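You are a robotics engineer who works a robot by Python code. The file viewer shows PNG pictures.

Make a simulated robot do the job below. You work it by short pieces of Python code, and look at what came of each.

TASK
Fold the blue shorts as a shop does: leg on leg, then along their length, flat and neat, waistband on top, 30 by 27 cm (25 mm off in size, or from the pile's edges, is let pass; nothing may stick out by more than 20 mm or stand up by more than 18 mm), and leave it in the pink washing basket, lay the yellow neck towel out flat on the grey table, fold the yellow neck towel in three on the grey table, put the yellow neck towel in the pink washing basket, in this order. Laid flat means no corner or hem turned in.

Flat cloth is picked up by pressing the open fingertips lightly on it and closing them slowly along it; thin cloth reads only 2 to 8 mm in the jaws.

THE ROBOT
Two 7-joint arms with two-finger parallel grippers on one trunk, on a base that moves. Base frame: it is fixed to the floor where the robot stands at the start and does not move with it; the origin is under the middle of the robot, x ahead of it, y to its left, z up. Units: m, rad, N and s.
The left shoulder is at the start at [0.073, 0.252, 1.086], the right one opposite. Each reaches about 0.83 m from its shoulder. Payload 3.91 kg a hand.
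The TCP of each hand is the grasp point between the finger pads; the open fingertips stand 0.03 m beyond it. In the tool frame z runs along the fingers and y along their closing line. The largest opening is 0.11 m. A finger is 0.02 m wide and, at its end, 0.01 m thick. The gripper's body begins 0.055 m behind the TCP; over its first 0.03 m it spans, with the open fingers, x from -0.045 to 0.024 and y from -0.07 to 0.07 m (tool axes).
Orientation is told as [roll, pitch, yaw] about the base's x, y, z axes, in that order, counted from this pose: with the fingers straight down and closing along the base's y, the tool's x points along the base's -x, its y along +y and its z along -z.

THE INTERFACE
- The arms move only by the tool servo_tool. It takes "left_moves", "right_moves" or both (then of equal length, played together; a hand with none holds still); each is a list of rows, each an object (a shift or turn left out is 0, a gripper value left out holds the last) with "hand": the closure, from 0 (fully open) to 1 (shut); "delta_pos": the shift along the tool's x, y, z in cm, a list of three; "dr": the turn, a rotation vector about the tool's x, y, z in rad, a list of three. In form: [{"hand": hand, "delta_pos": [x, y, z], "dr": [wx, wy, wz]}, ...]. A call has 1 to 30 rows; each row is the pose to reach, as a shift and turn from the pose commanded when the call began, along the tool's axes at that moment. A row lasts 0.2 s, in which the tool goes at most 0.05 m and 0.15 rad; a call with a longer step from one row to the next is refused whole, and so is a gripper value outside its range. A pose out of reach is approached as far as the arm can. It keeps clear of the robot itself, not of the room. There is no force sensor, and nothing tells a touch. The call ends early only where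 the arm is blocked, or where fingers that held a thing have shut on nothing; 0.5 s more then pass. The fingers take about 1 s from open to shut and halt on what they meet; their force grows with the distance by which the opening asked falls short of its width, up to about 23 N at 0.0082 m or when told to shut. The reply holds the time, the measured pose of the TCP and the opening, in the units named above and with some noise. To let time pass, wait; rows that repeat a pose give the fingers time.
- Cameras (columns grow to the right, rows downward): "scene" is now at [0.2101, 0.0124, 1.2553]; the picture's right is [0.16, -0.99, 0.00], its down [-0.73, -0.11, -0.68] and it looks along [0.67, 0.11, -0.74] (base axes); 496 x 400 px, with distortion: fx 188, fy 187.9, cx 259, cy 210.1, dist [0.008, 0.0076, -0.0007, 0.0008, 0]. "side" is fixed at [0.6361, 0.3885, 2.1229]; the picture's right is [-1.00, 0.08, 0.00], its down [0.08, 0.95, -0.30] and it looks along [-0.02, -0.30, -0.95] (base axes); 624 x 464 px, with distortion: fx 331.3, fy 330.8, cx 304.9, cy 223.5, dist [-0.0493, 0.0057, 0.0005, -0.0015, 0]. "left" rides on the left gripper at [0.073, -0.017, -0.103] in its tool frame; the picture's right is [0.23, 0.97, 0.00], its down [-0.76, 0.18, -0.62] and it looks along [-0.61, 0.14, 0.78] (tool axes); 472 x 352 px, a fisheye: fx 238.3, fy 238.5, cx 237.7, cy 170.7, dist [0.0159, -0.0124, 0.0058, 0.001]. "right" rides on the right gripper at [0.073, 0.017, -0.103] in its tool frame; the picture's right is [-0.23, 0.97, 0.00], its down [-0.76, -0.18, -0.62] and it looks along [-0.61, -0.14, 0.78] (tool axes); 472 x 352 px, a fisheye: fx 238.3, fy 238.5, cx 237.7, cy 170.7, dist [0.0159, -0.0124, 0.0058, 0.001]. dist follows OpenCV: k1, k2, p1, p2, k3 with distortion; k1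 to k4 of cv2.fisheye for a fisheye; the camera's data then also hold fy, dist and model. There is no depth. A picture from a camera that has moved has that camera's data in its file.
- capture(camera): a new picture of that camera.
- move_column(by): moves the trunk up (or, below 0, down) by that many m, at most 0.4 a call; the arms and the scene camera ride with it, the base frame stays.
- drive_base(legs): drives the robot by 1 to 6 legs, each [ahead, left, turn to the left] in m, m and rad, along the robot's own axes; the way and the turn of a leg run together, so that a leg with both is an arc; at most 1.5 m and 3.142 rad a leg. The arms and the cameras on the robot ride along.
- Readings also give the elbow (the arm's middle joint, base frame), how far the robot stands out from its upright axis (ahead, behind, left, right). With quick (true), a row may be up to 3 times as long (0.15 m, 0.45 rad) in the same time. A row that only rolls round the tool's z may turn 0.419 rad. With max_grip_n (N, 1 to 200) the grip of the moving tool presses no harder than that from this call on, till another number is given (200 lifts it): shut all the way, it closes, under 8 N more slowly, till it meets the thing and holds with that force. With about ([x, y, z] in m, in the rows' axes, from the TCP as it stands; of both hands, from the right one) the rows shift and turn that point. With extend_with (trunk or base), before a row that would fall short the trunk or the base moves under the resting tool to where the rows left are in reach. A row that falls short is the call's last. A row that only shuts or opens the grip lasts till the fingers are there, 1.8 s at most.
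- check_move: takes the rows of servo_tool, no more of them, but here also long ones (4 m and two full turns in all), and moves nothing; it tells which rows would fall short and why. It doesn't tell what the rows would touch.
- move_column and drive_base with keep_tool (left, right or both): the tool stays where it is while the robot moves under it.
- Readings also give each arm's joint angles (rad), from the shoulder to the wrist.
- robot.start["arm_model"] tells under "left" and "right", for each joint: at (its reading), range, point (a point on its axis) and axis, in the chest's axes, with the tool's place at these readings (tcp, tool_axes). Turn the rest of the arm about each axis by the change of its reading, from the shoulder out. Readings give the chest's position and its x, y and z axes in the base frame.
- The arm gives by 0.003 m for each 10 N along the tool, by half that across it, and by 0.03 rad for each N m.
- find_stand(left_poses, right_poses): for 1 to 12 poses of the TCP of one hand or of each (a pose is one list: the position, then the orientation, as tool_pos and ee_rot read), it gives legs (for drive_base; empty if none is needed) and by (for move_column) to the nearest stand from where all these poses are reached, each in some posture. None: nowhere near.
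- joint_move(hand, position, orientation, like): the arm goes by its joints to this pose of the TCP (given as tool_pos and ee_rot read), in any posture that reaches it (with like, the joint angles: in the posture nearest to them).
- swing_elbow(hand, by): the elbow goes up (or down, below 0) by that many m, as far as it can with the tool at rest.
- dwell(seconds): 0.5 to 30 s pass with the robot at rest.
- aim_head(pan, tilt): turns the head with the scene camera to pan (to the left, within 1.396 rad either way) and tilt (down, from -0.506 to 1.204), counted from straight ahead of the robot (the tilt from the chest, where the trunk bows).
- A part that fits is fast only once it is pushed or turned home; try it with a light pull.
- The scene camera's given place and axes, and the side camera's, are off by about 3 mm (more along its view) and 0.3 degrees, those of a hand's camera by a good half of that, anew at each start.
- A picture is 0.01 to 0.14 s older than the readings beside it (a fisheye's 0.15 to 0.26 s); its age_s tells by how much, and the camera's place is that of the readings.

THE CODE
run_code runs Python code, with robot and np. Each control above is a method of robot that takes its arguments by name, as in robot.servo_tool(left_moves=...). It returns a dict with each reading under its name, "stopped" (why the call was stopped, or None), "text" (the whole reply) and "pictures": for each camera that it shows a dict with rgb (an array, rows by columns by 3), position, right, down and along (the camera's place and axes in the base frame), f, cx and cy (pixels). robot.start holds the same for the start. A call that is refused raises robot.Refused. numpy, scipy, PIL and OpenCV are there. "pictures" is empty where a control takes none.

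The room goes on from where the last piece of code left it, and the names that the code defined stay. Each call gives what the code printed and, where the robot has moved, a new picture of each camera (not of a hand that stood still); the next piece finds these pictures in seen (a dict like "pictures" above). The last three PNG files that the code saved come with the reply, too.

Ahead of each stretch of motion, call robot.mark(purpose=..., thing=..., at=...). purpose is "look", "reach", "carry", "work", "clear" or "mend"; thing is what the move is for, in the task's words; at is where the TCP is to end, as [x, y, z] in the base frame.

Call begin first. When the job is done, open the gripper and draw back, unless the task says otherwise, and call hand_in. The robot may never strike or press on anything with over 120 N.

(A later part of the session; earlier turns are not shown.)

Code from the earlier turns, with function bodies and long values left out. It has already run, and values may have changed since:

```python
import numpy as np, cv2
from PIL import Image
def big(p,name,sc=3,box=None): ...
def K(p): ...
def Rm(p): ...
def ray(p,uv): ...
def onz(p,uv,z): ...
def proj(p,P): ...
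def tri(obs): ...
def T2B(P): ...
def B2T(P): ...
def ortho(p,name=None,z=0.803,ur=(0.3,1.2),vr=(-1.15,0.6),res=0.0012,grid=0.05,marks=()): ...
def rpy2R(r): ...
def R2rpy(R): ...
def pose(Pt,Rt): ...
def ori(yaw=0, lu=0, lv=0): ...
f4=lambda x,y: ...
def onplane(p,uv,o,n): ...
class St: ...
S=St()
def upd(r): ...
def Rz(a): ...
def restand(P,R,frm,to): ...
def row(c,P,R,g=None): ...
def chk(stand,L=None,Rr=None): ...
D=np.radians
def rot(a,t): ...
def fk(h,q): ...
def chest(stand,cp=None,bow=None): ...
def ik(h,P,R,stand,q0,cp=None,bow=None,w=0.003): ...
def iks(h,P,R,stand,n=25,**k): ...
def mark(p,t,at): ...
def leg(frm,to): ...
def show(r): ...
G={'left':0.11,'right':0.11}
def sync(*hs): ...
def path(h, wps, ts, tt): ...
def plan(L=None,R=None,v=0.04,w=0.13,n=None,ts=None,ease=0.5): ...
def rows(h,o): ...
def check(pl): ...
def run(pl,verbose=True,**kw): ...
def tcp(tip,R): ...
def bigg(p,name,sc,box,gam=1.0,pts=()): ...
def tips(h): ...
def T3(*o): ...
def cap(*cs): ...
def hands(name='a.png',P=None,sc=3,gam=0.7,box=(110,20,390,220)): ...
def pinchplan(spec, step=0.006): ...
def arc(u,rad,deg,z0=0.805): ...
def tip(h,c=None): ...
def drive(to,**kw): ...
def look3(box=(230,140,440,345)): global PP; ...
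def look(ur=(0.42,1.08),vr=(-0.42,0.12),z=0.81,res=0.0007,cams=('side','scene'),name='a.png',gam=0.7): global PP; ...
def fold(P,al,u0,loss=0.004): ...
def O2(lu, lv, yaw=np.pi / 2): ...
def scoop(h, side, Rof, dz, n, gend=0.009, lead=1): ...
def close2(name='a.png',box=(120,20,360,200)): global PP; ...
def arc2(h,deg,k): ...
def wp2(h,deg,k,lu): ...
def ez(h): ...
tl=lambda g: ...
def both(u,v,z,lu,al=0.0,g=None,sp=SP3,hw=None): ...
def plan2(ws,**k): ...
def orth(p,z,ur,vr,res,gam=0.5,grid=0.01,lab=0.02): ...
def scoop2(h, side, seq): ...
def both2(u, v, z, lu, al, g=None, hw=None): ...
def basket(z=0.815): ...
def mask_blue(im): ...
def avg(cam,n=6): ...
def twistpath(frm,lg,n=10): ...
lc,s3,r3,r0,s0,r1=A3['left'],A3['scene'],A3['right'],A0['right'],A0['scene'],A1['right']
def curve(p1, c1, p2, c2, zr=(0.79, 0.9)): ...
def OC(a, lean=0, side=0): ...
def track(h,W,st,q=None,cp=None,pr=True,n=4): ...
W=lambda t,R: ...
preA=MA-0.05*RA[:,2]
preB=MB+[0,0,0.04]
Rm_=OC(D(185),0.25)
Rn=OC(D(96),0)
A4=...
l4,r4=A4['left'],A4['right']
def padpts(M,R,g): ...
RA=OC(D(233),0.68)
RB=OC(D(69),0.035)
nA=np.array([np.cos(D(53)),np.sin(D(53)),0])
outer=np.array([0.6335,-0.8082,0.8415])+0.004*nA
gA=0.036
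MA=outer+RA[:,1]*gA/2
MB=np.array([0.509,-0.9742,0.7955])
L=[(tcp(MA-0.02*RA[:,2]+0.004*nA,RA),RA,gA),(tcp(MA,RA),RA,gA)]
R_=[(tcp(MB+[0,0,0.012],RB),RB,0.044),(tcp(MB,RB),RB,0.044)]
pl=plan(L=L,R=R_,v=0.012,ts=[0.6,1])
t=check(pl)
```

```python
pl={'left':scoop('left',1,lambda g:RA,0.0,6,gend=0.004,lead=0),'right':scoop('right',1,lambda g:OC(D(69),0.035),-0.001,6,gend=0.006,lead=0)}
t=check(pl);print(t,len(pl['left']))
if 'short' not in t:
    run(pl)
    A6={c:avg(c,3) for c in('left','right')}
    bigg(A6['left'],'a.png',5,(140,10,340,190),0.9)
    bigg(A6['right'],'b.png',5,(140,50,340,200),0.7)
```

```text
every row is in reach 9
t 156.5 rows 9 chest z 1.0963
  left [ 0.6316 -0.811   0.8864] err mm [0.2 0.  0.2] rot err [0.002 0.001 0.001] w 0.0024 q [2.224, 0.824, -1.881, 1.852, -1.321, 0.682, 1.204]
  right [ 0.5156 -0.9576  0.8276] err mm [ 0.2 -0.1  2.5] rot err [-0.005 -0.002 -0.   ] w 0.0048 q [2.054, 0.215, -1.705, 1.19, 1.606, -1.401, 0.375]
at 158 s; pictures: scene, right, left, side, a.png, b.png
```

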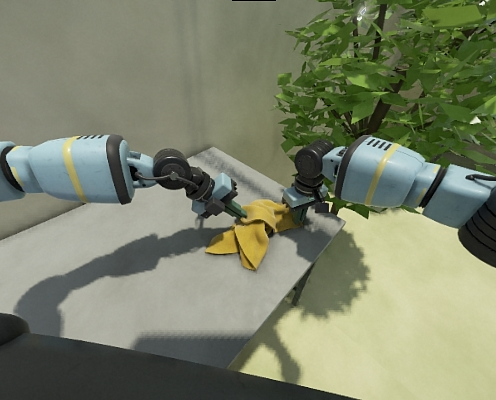

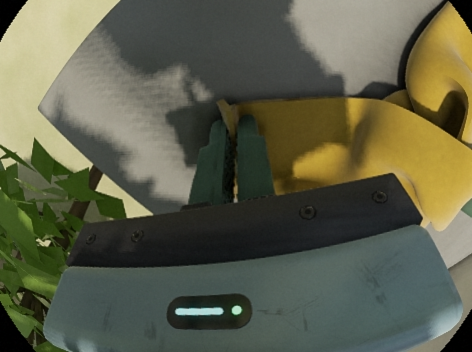

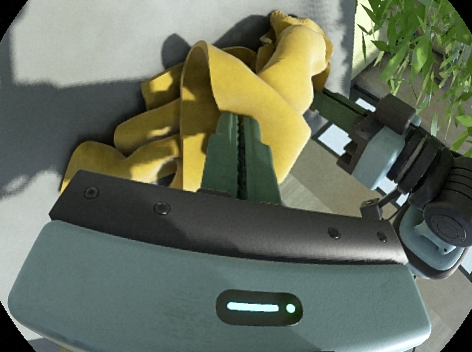

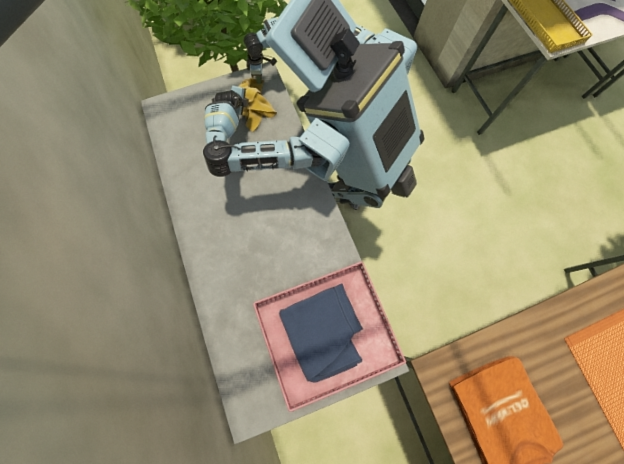

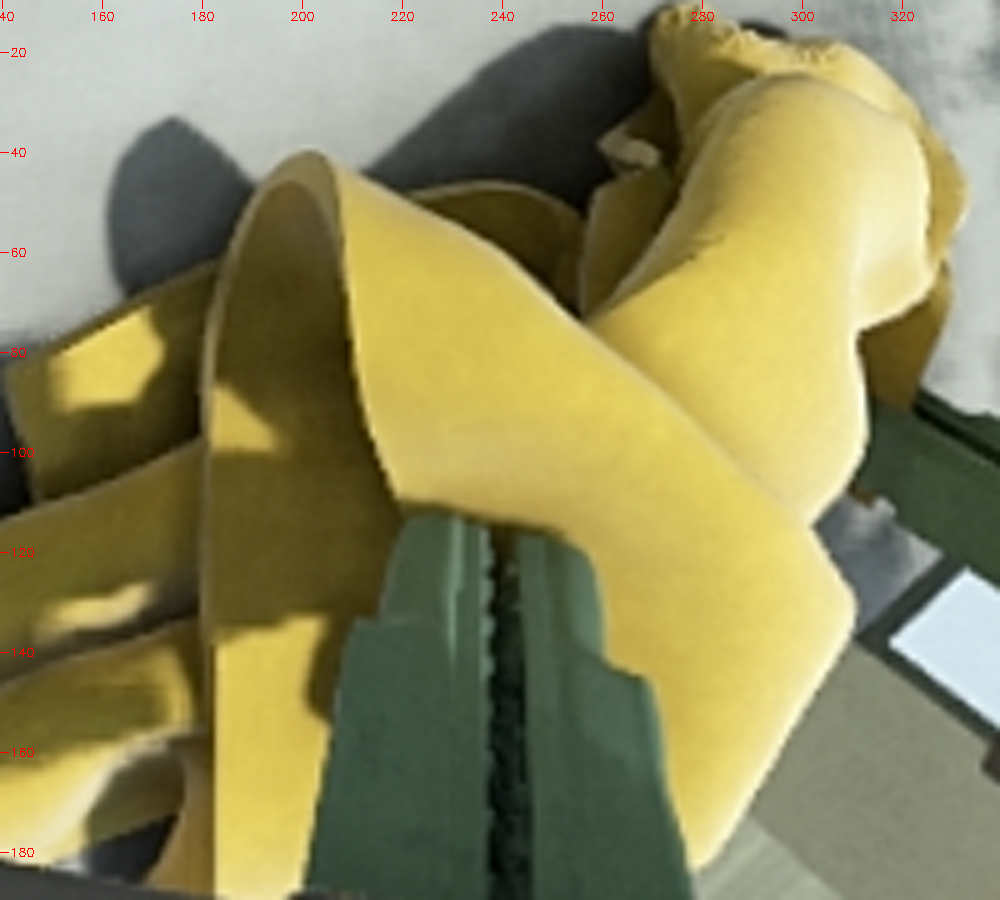

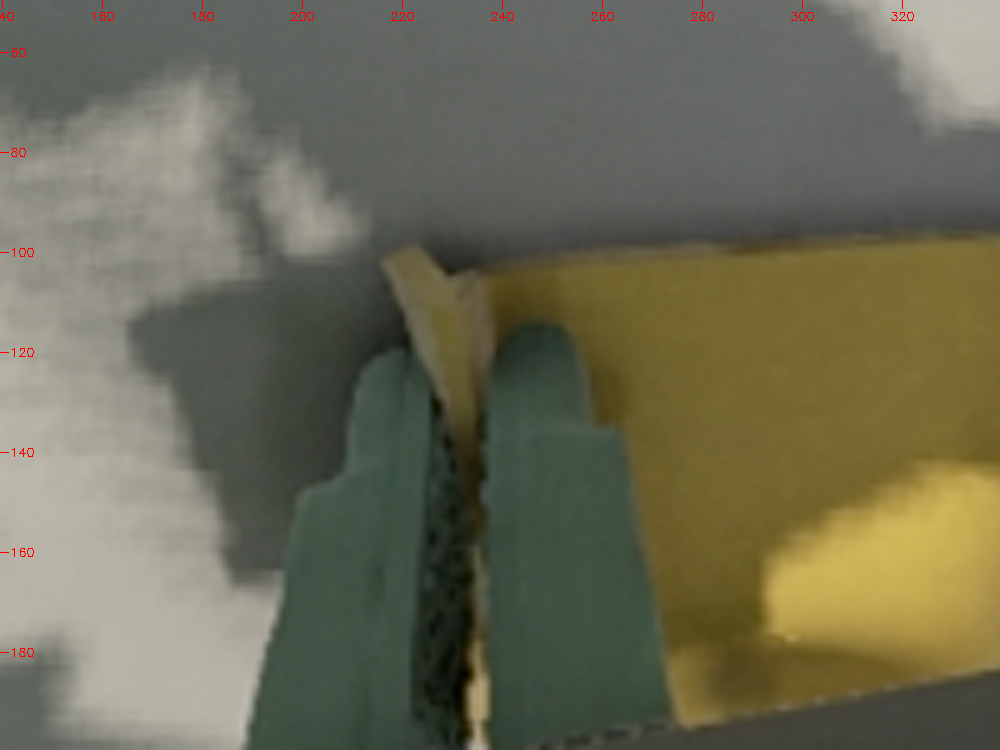

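```python
DZ2=0.004
def pair(c,a,d,lean,side=0,g=None,ll=None):
    # c: middle of the fingertips; a: table angle from the right hand to the left; d: their distance
    t=np.array([np.cos(a),np.sin(a),0]);c=np.array(c,float)
    Rl=OC(a+np.pi,lean if ll is None else ll,-side);Rr_=OC(a,lean,side)
    return (tcp(c+d/2*t+[0,0,DZ2],Rl),Rl,g),(tcp(c-d/2*t-[0,0,DZ2],Rr_),Rr_,g)
ws=[pair([0.565,-0.885,0.90],D(49),0.172,0.2,ll=0.68),pair([0.56,-0.86,1.03],D(42),0.175,0.5,ll=0.65),pair([0.56,-0.83,1.2],D(35),0.18,0.7),pair([0.56,-0.83,1.35],D(35),0.18,0.9),pair([0.56,-0.83,1.45],D(35),0.18,1.0)]
track('left',[S.left]+[w[0][:2] for w in ws],S.base);track('right',[S.right]+[w[1][:2] for w in ws],S.base)
print(check(plan2(ws)))
pl=plan2(ws[:2],v=0.035);t=check(pl);print(t,len(pl['left']))
if 'short' not in t:
    mark('work','yellow neck towel',ws[3][1][0])
    run(pl)
    A7={c:avg(c,3) for c in('left','right','scene')}
    hands('a.png',A7,sc=2,box=(60,0,412,230))
    bigg(A7['scene'],'b.png',5,(170,90,400,290),0.8)
```

```text
l [ 0.63 -0.81  0.89] [ 2.22  0.82 -1.88  1.84 -1.31  0.68  1.2 ] e 0.0 m 0.67 elb [ 0.79 -0.43  1.11] wr [ 0.7  -0.72  1.03]
l [ 0.63 -0.81  0.93] [ 2.27  0.85 -1.81  1.84 -1.2   0.8   1.08] e 0.0 m 0.68 elb [ 0.79 -0.42  1.12] wr [ 0.71 -0.72  1.07]
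l [ 0.64 -0.79  1.06] [ 2.45  0.84 -1.67  1.75 -0.97  1.13  0.98] e 0.0 m 0.52 elb [ 0.79 -0.41  1.17] wr [ 0.72 -0.71  1.21]
l [ 0.65 -0.77  1.23] [ 2.65  0.74 -1.51  1.4  -0.74  1.52  0.87] e 0.0 m 0.32 elb [ 0.76 -0.43  1.22] wr [ 0.75 -0.7   1.37]
l [ 0.65 -0.76  1.37] [ 2.78  0.54 -1.41  0.9  -0.6   1.72  0.86] e 0.0 m 0.18 elb [ 0.72 -0.46  1.28] wr [ 0.77 -0.68  1.49]
l [ 0.65 -0.76  1.47] [ 2.93  0.22 -1.45  0.19 -0.53  1.96  0.75] e 0.0149 m 0.04 elb [ 0.63 -0.51  1.33] wr [ 0.78 -0.66  1.56]
r [ 0.52 -0.96  0.83] [ 2.05  0.21 -1.71  1.18  1.61 -1.4   0.37] e 0.0 m 0.61 elb [ 0.21 -0.93  1.06] wr [ 0.51 -0.96  1.02]
r [ 0.5  -0.95  0.93] [ 2.16  0.33 -1.58  1.29  1.77 -1.46  0.7 ] e 0.0 m 0.54 elb [ 0.17 -0.95  1.1 ] wr [ 0.48 -0.98  1.11]
r [ 0.48 -0.93  1.05] [ 2.25  0.48 -1.38  1.44  1.99 -1.45  0.87] e 0.0 m 0.55 elb [ 0.12 -0.96  1.14] wr [ 0.42 -0.99  1.22]
r [ 0.47 -0.89  1.22] [ 2.45  0.48 -1.23  1.38  2.16 -1.49  1.1 ] e 0.0 m 0.51 elb [ 0.11 -0.95  1.2 ] wr [ 0.37 -0.96  1.36]
r [ 0.47 -0.9   1.36] [ 2.64  0.33 -1.11  0.93  2.28 -1.63  1.04] e 0.0 m 0.33 elb [ 0.14 -0.91  1.26] wr [ 0.35 -0.98  1.48]
r [ 0.47 -0.9   1.46] [ 2.89  0.03 -1.09  0.19  2.28 -1.84  0.83] e 0.0094 m 0.08 elb [ 0.2  -0.82  1.33] wr [ 0.33 -0.98  1.56]
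left hand would fall short: row 18, 19 (row 18: joint 6 at its end (1 is at the shoulder); short by 0.008 m and 0.0 rad; the last pose is in reach with the trunk moved by 0.05 m; with extend_with the robot looks for a place from which the rows are in reach)
right hand would fall short: row 19 (row 19: the arm is stretched; short by 0.017 m and 0.017 rad; the last pose is in reach with the trunk moved by 0.15 m; with extend_with the robot looks for a place from which the rows are in reach)
every row is in reach 8
t 159.8 rows 8 chest z 1.0963
  left [ 0.6379 -0.7897  1.0584] err mm [-0.7 -0.4  0.5] rot err [-0.002 -0.005 -0.001] w 0.0022 q [2.456, 0.843, -1.669, 1.758, -0.977, 1.129, 0.99]
  right [ 0.4839 -0.9287  1.053 ] err mm [-0.4 -0.5  0.7] rot err [-0.002 -0.001  0.002] w 0.0048 q [2.248, 0.49, -1.377, 1.452, 1.986, -1.456, 0.883]
at 161 s; pictures: scene, right, left, side, a.png, b.png
```

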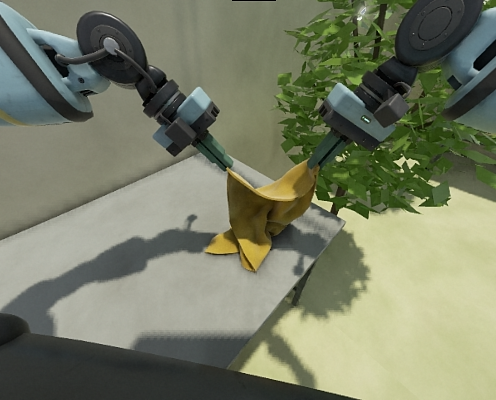

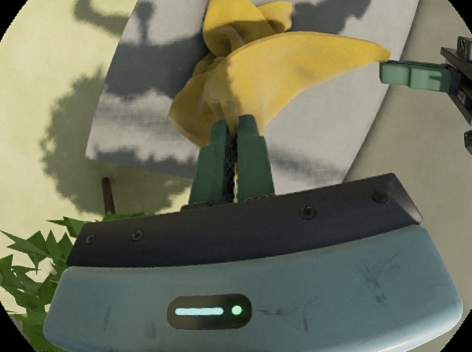

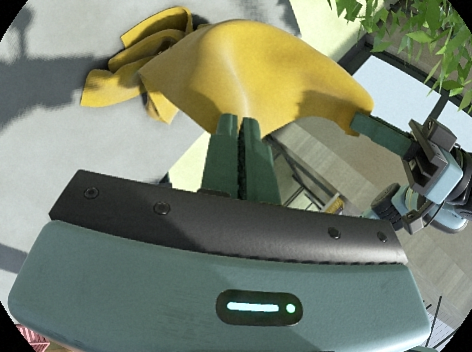

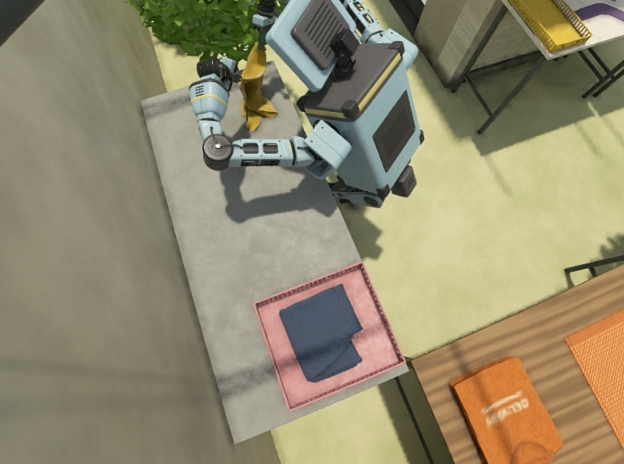

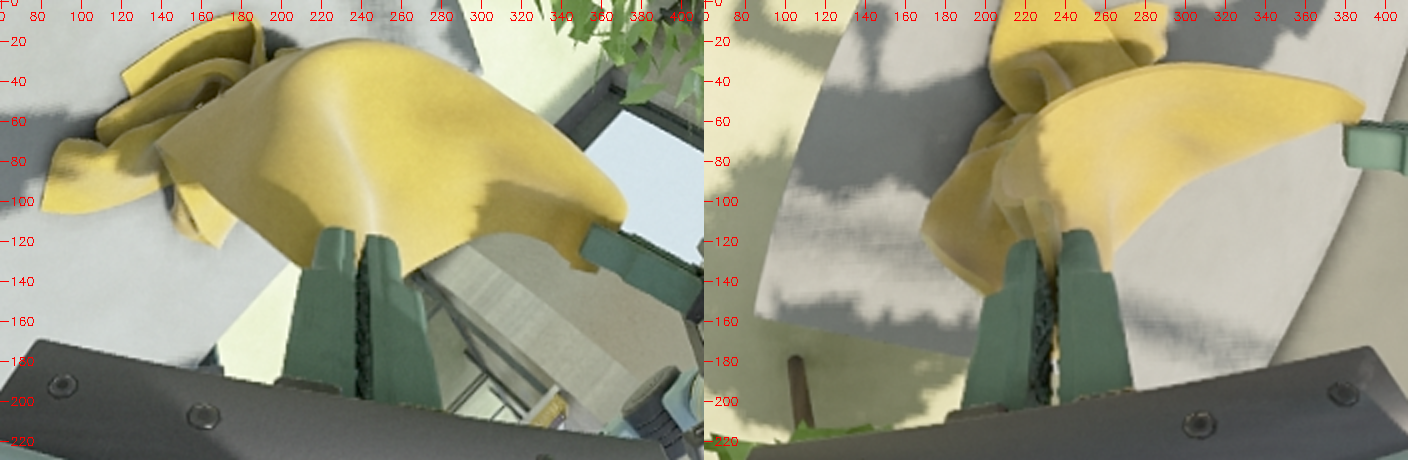

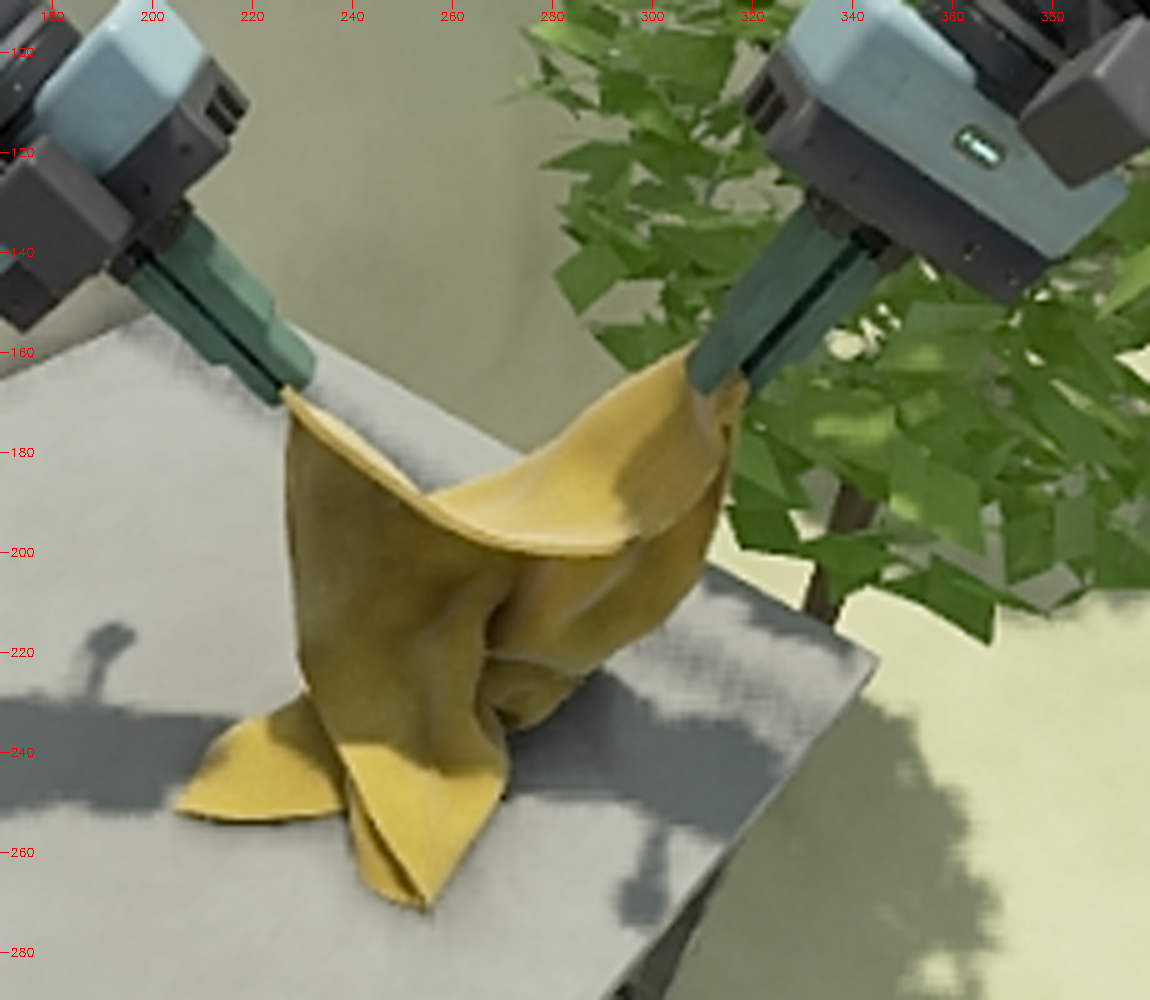

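```python
bigg(A7['right'],'a.png',5,(170,0,410,150),1.0)
bigg(A7['scene'],'b.png',10,(215,150,330,225),0.9)
bigg(A7['left'],'c.png',4,(120,0,400,160),1.1)
print(tip('left'),tip('right'))
```

```text
[ 0.62446446 -0.80191991  1.03448152] [ 0.49461694 -0.91908602  1.02665821]
at 161 s; pictures: a.png, b.png, c.png
```

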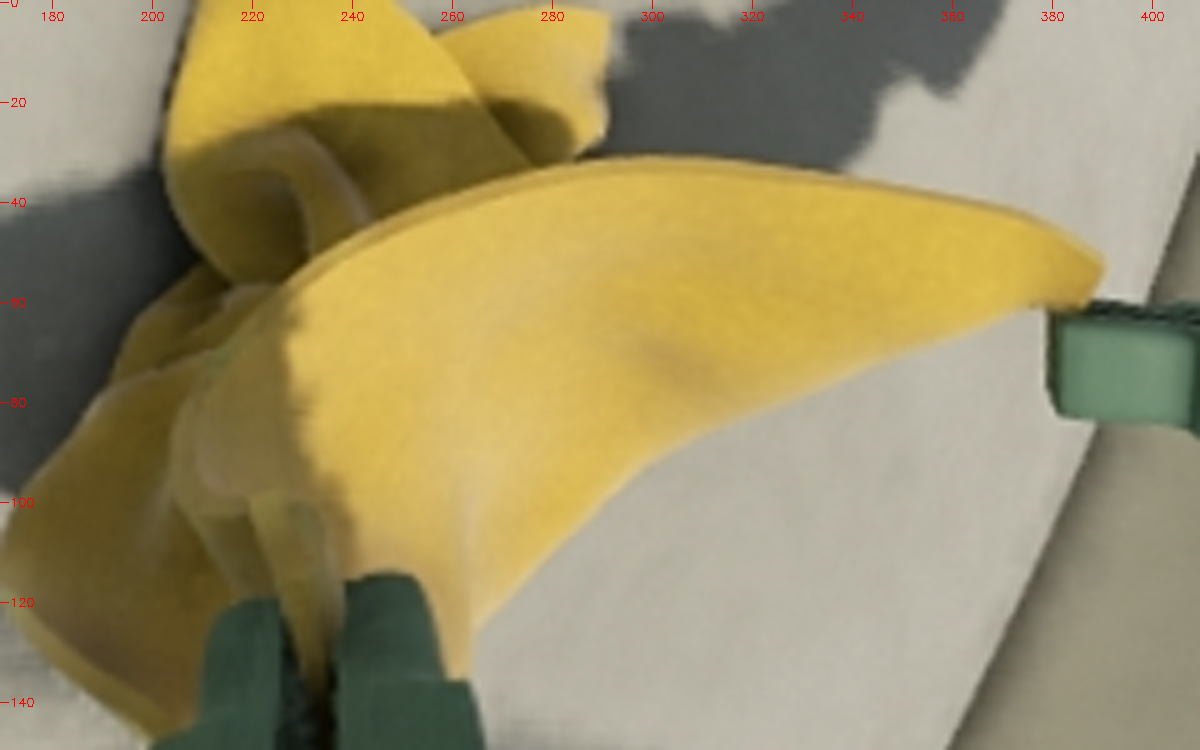

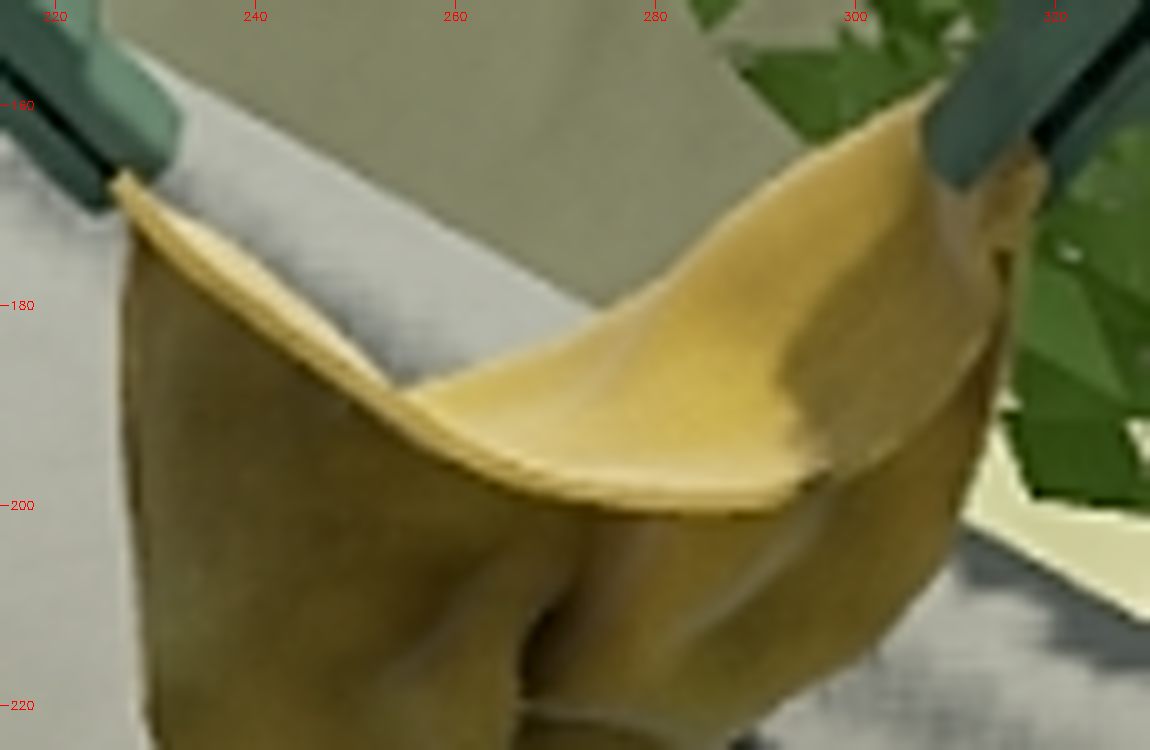

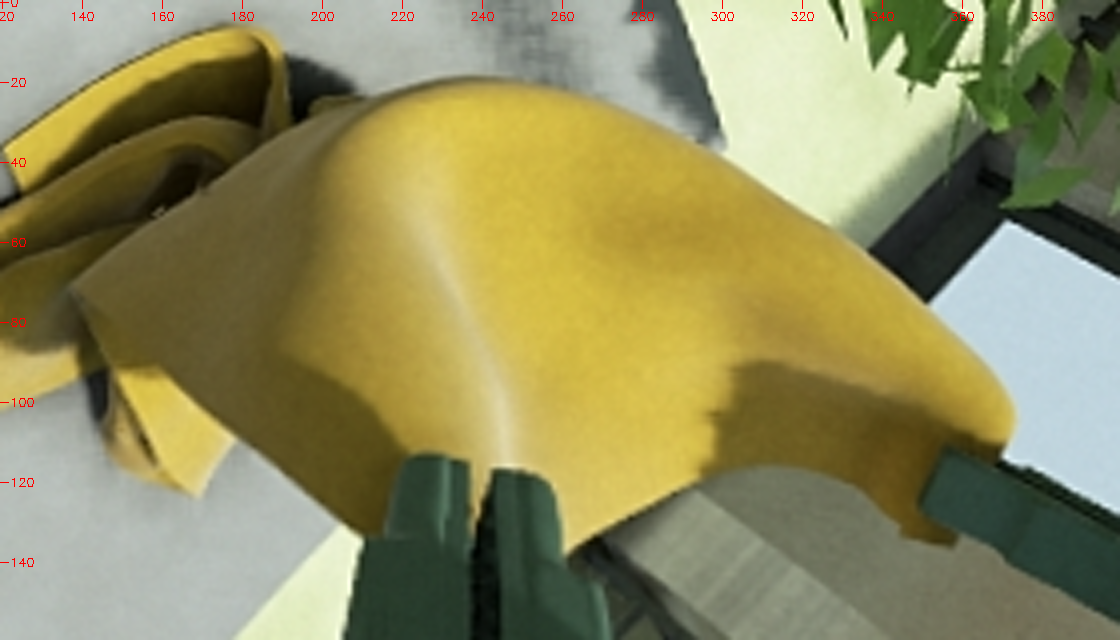

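```python
def curve2(p1,c1,p2,c2,dr=(0.05,0.7)):
    c2=np.array(c2,float);t=np.linspace(0,len(c2)-1,600);d2=np.c_[np.interp(t,range(len(c2)),c2[:,0]),np.interp(t,range(len(c2)),c2[:,1])];out=[]
    for uv in c1:
        ds=np.arange(dr[0],dr[1],0.0005);X=np.array(p1['position'])+ds[:,None]*ray(p1,[uv])[0];q=proj(p2,X)
        d=np.min(np.linalg.norm(q[:,None]-d2[None],axis=2),1);i=np.argmin(d);out.append(B2T(X[i]));print('  ',uv,out[-1].round(4),round(d[i],2))
    out=np.array(out);print('len',np.linalg.norm(np.diff(out,axis=0),axis=1).round(3),np.linalg.norm(np.diff(out,axis=0),axis=1).sum());return out
hr=[(390,53),(376,42),(350,37),(325,33),(300,31),(280,33),(260,38),(240,46),(228,55),(215,68),(205,82),(206,97),(220,102)]
hs=[(226.5,167.5),(232,175),(242,183),(253,190),(263,196),(272,199),(283,200),(293,199),(303,194),(310,186),(314,177),(318,170)]
o=curve2(A7['right'],hr,A7['scene'],hs,(0.12,0.35))
```

```text
(390, 53) [ 0.6143 -0.7906  1.0305] 0.09
   (376, 42) [ 0.5966 -0.791   1.022 ] 0.04
   (350, 37) [ 0.5771 -0.8011  1.0062] 0.03
   (325, 33) [ 0.5572 -0.8112  0.9942] 0.11
   (300, 31) [ 0.5385 -0.8219  0.9841] 0.09
   (280, 33) [ 0.5237 -0.8334  0.9791] 0.05
   (260, 38) [ 0.509  -0.8469  0.9777] 0.04
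   (240, 46) [ 0.4932 -0.8626  0.9826] 0.05
   (228, 55) [ 0.483  -0.8748  0.9918] 0.27
   (215, 68) [ 0.4836 -0.8864  0.9787] 2.78
   (205, 82) [ 0.4864 -0.8994  0.9648] 4.36
   (206, 97) [ 0.4972 -0.9115  0.9546] 2.01
   (220, 102) [ 0.4863 -0.9081  1.0041] 0.04
len [0.02  0.027 0.025 0.024 0.019 0.02  0.023 0.018 0.018 0.019 0.019 0.051] 0.28315763785481074
at 161 s; pictures: none, as the robot has not moved
```

```python
ws=[pair([0.565,-0.83,1.2],D(36),0.195,0.7),pair([0.565,-0.82,1.37],D(35),0.20,0.9)]
pl=plan2(ws,v=0.035);t=check(pl);print(t,len(pl['left']))
if 'short' not in t:
    run(pl)
    A8={c:avg(c,3) for c in('left','right','scene','side')}
    hands('a.png',A8,sc=2,box=(60,0,412,230))
    bigg(A8['scene'],'b.png',3,(120,0,420,330),0.8)
    bigg(A8['side'],'c.png',5,(170,0,320,150),0.8)
```

```text
every row is in reach 10
!! clock: 162.2
left_tool_pos: [0.8438, -0.5526, 1.1921]
left_ee_rot: [0.686, -0.004, 2.504]
left_grip_width: 0.0
left_joint angles: [2.625, 0.798, -1.559, 1.508, -0.766, 1.438, 0.894]
left_elbow: [0.8589, -0.1809, 1.211]
right_tool_pos: [0.706, -0.7348, 1.1847]
right_ee_rot: [0.661, -0.002, -0.639]
right_grip_width: 0.0048
right_joint angles: [2.414, 0.499, -1.262, 1.412, 2.149, -1.489, 1.038]
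right_elbow: [0.3721, -0.887, 1.1871]
left joints allow a turn about the tool's z of: [4.189, -2.269]
right joints allow a turn about the tool's z of: [2.269, -4.189]
trunk travel left (down, up): [-0.35, 0.165]
robot x, y, heading: [0.3334, -0.3579, -0.685]
stands out: [0.62, 0.31, 0.54, 0.46]
chest position: [0.3786, -0.3946, 1.0958]
chest axes: [[0.6661, -0.5424, -0.512], [0.6314, 0.7754, 0.0], [0.397, -0.3233, 0.859]]
head pan, tilt: [0.157, 0.826]
stopped in row 5 (left hand): the held thing left the tool; the commanded pose is now the measured one
t 162.2 rows 10 chest z 1.0958
  left [ 0.6559 -0.7662  1.1921] err mm [ -10.2  -17.1 -200.5] rot err [ 0.129 -0.171  0.039] w 0.0 q [2.625, 0.798, -1.559, 1.508, -0.766, 1.438, 0.894]
  right [ 0.4727 -0.9027  1.1847] err mm [   8.9  -11.9 -199.9] rot err [-0.142  0.192  0.038] w 0.0048 q [2.414, 0.499, -1.262, 1.412, 2.149, -1.489, 1.038]
at 164 s; pictures: scene, right, left, side, a.png, b.png, c.png
```

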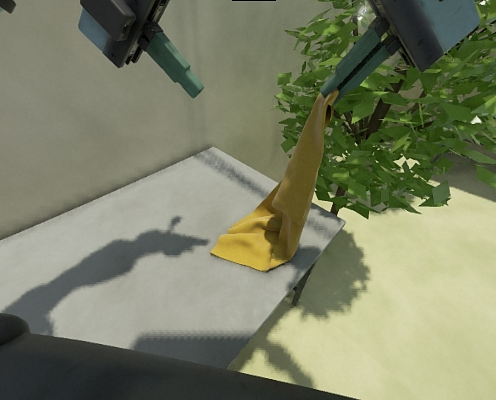

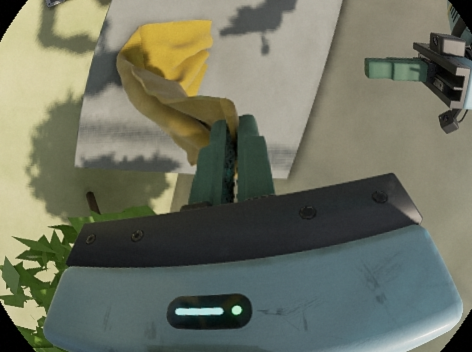

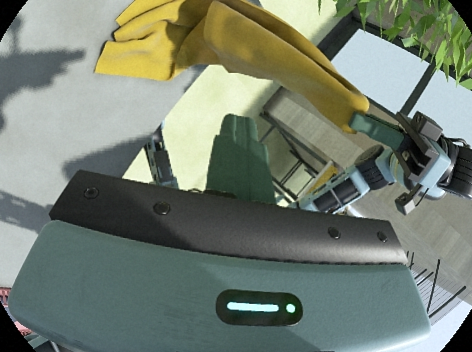

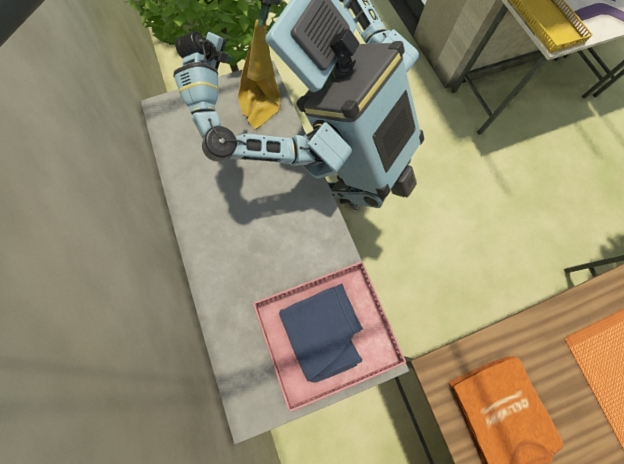

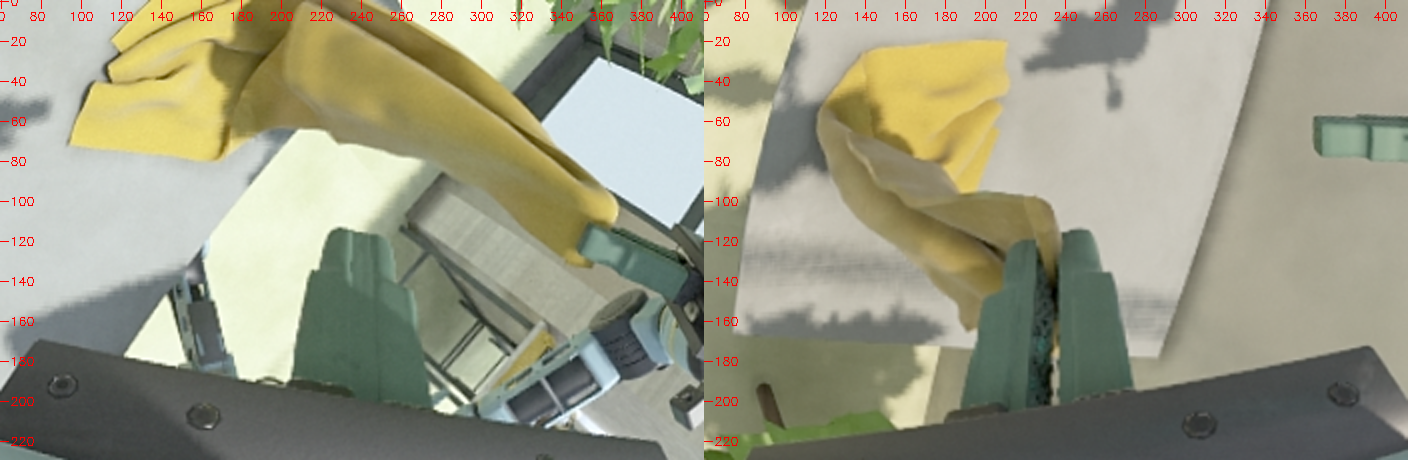

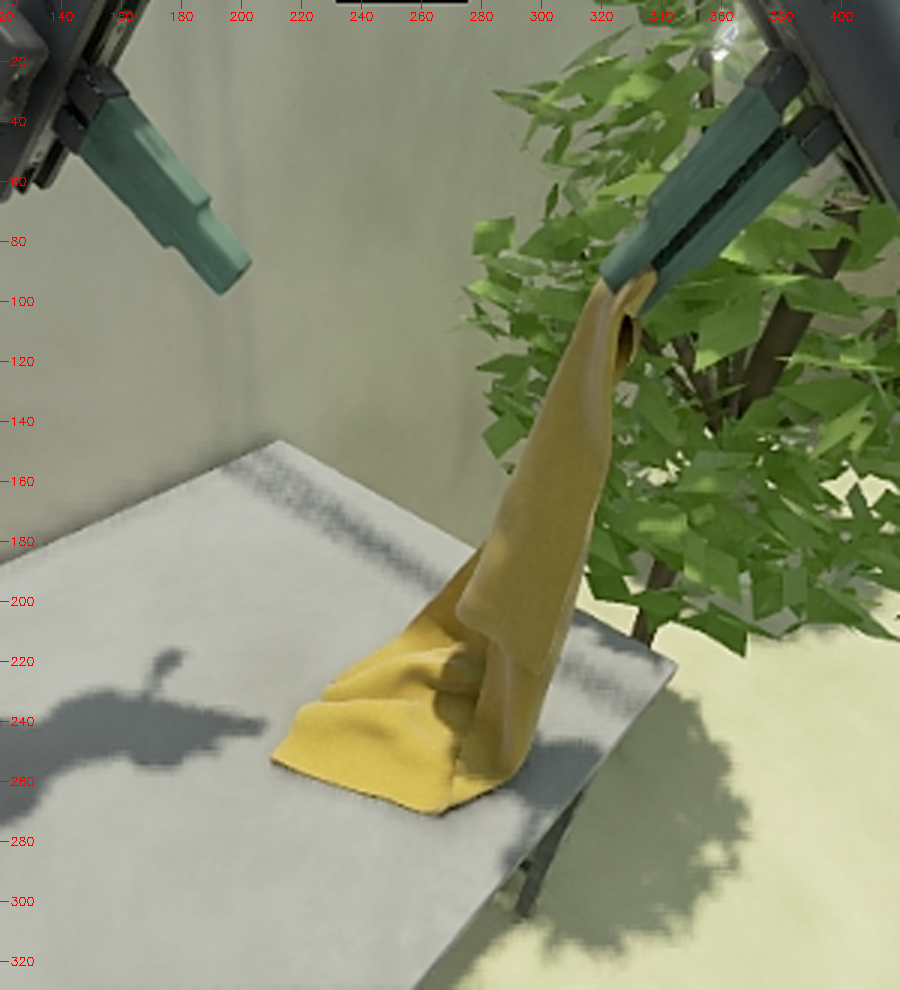

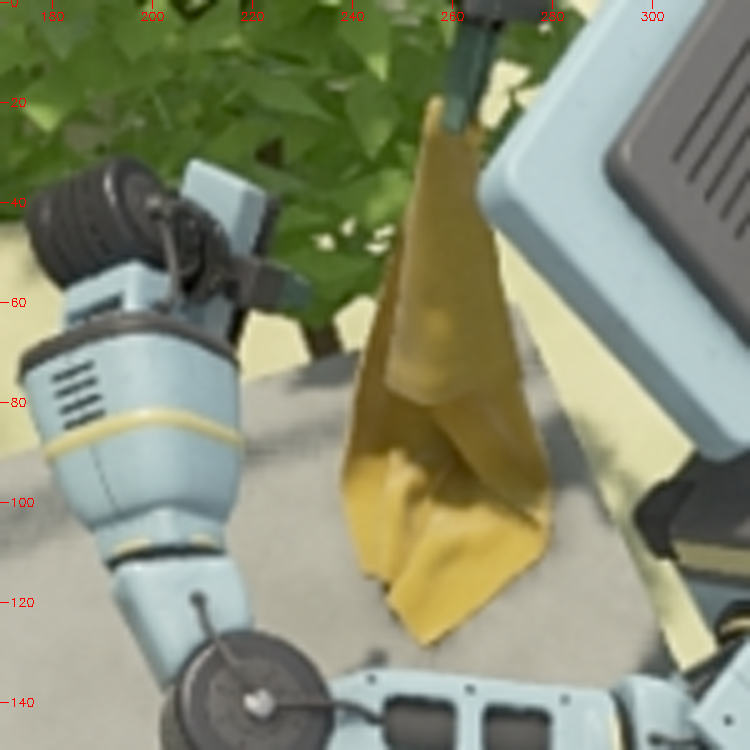

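```python
sync();G['left']=0;G['right']=0
bigg(A8['left'],'a.png',5,(80,0,320,110),1.0)
bigg(A8['scene'],'b.png',9,(200,170,320,280),0.9)
bigg(A8['right'],'c.png',6,(105,5,265,175),0.9)
l8,s8,r8,d8=A8['left'],A8['scene'],A8['right'],A8['side']
print('C',T3((l8,(93,72)),(s8,(210.5,253))),T3((r8,(210,20)),(s8,(210.5,253))))
```

```text
C (array([ 0.625 , -0.7017,  0.8012]), [0.0004, 0.0004]) (array([ 0.6325, -0.7044,  0.7872]), [0.001, 0.001])
at 164 s; pictures: a.png, b.png, c.png
```

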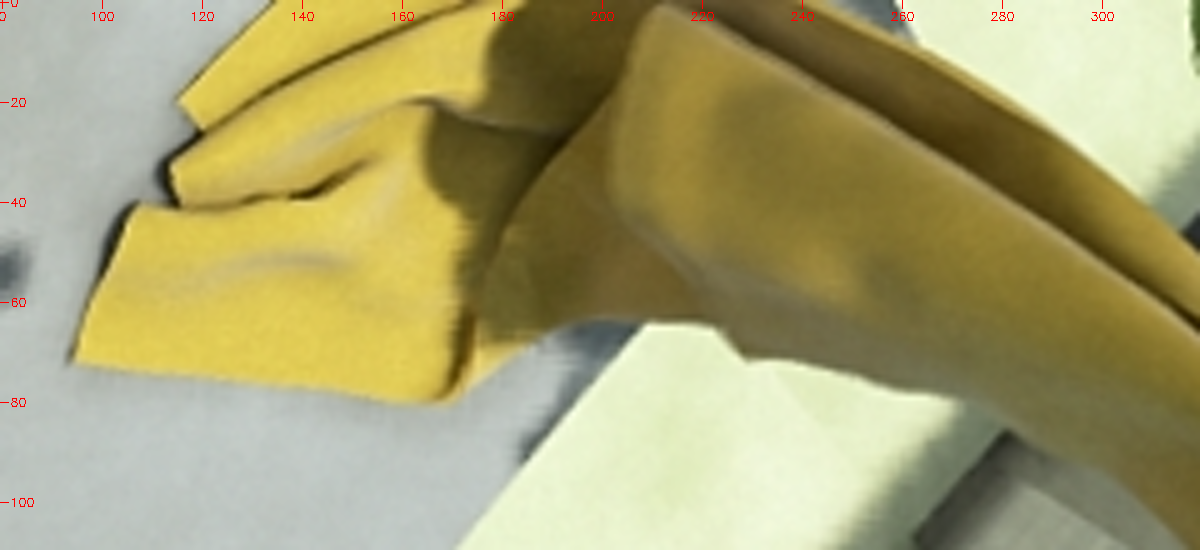

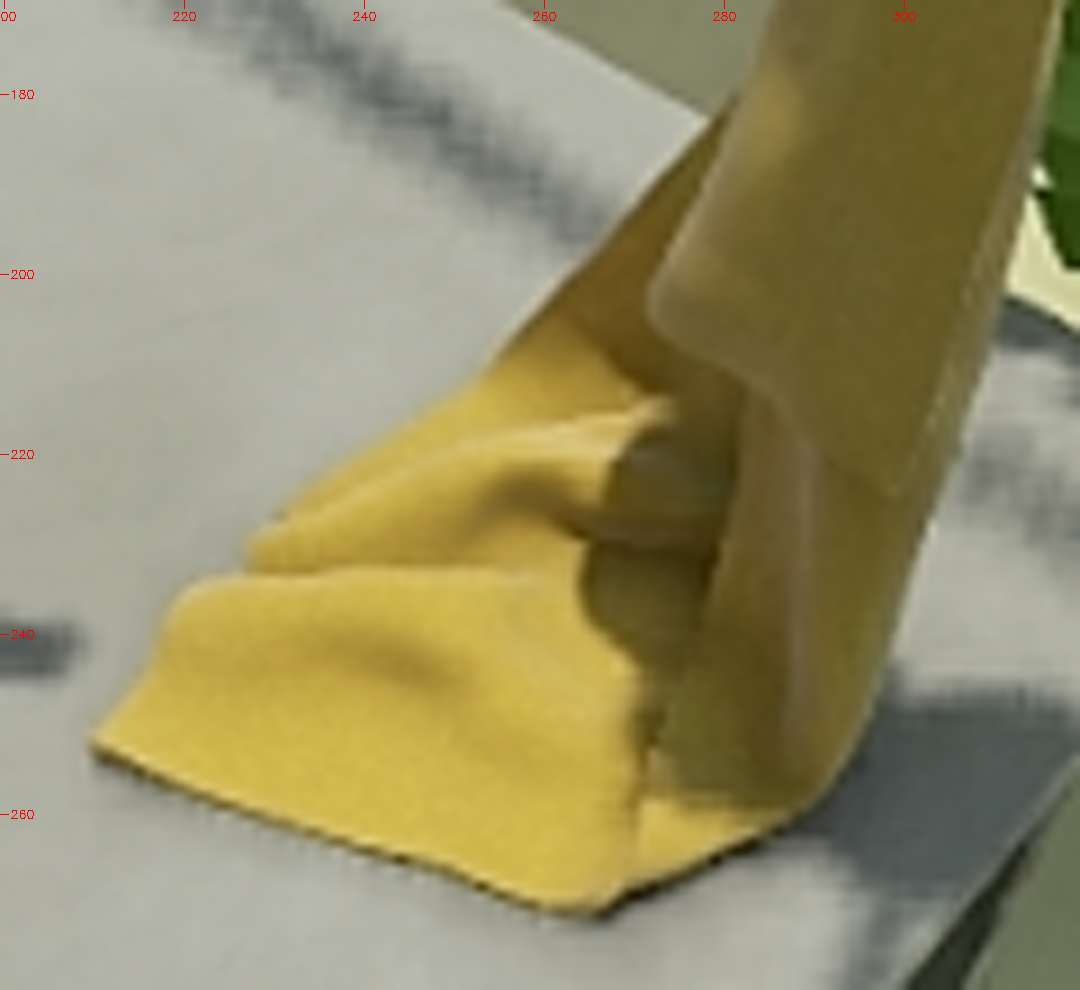

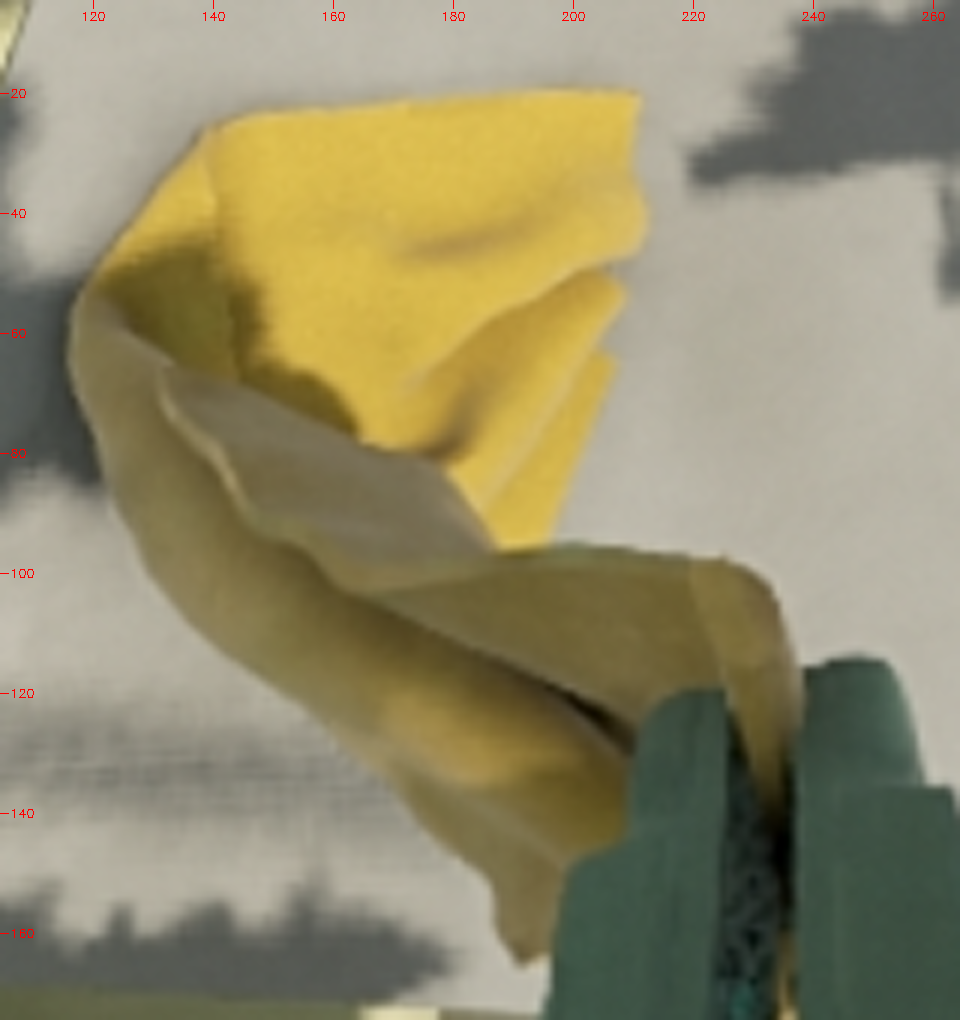

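```python
A9={c:avg(c,12) for c in('left','right','scene','side')}
def enh(p,name,sc,box,ch=0,lo=None,hi=None,clip=4):
    im=p['rgb'][box[1]:box[3],box[0]:box[2]].astype(np.float32)
    im=cv2.resize(im,None,fx=sc,fy=sc,interpolation=cv2.INTER_LANCZOS4)
    g=im.mean(2);d=g-cv2.GaussianBlur(g,(0,0),sc*2.0)
    out=np.clip(255*(np.clip(im,0,255)/255)**0.8+clip*d[...,None],0,255).astype(np.uint8)
    for x in range((box[0]+19)//20*20,box[2],20):
        X=int((x-box[0]+.5)*sc);cv2.line(out,(X,0),(X,8),(255,0,0),1);cv2.putText(out,str(x),(X-12,20),0,0.4,(255,0,0),1)
    for y in range((box[1]+19)//20*20,box[3],20):
        Y=int((y-box[1]+.5)*sc);cv2.line(out,(0,Y),(8,Y),(255,0,0),1);cv2.putText(out,str(y),(10,Y+4),0,0.4,(255,0,0),1)
    if name: Image.fromarray(out).save(name)
    return out
a=enh(A9['scene'],None,6,(205,80,345,280),clip=3);b=enh(A9['side'],None,10,(230,12,290,132),clip=3)
Image.fromarray(np.hstack([a,b])).save('a.png')
enh(A9['right'],'b.png',7,(105,10,245,175),clip=3)
enh(A9['left'],'c.png',5,(85,0,385,145),clip=3);
```

```text
at 164 s; pictures: a.png, b.png, c.png
```

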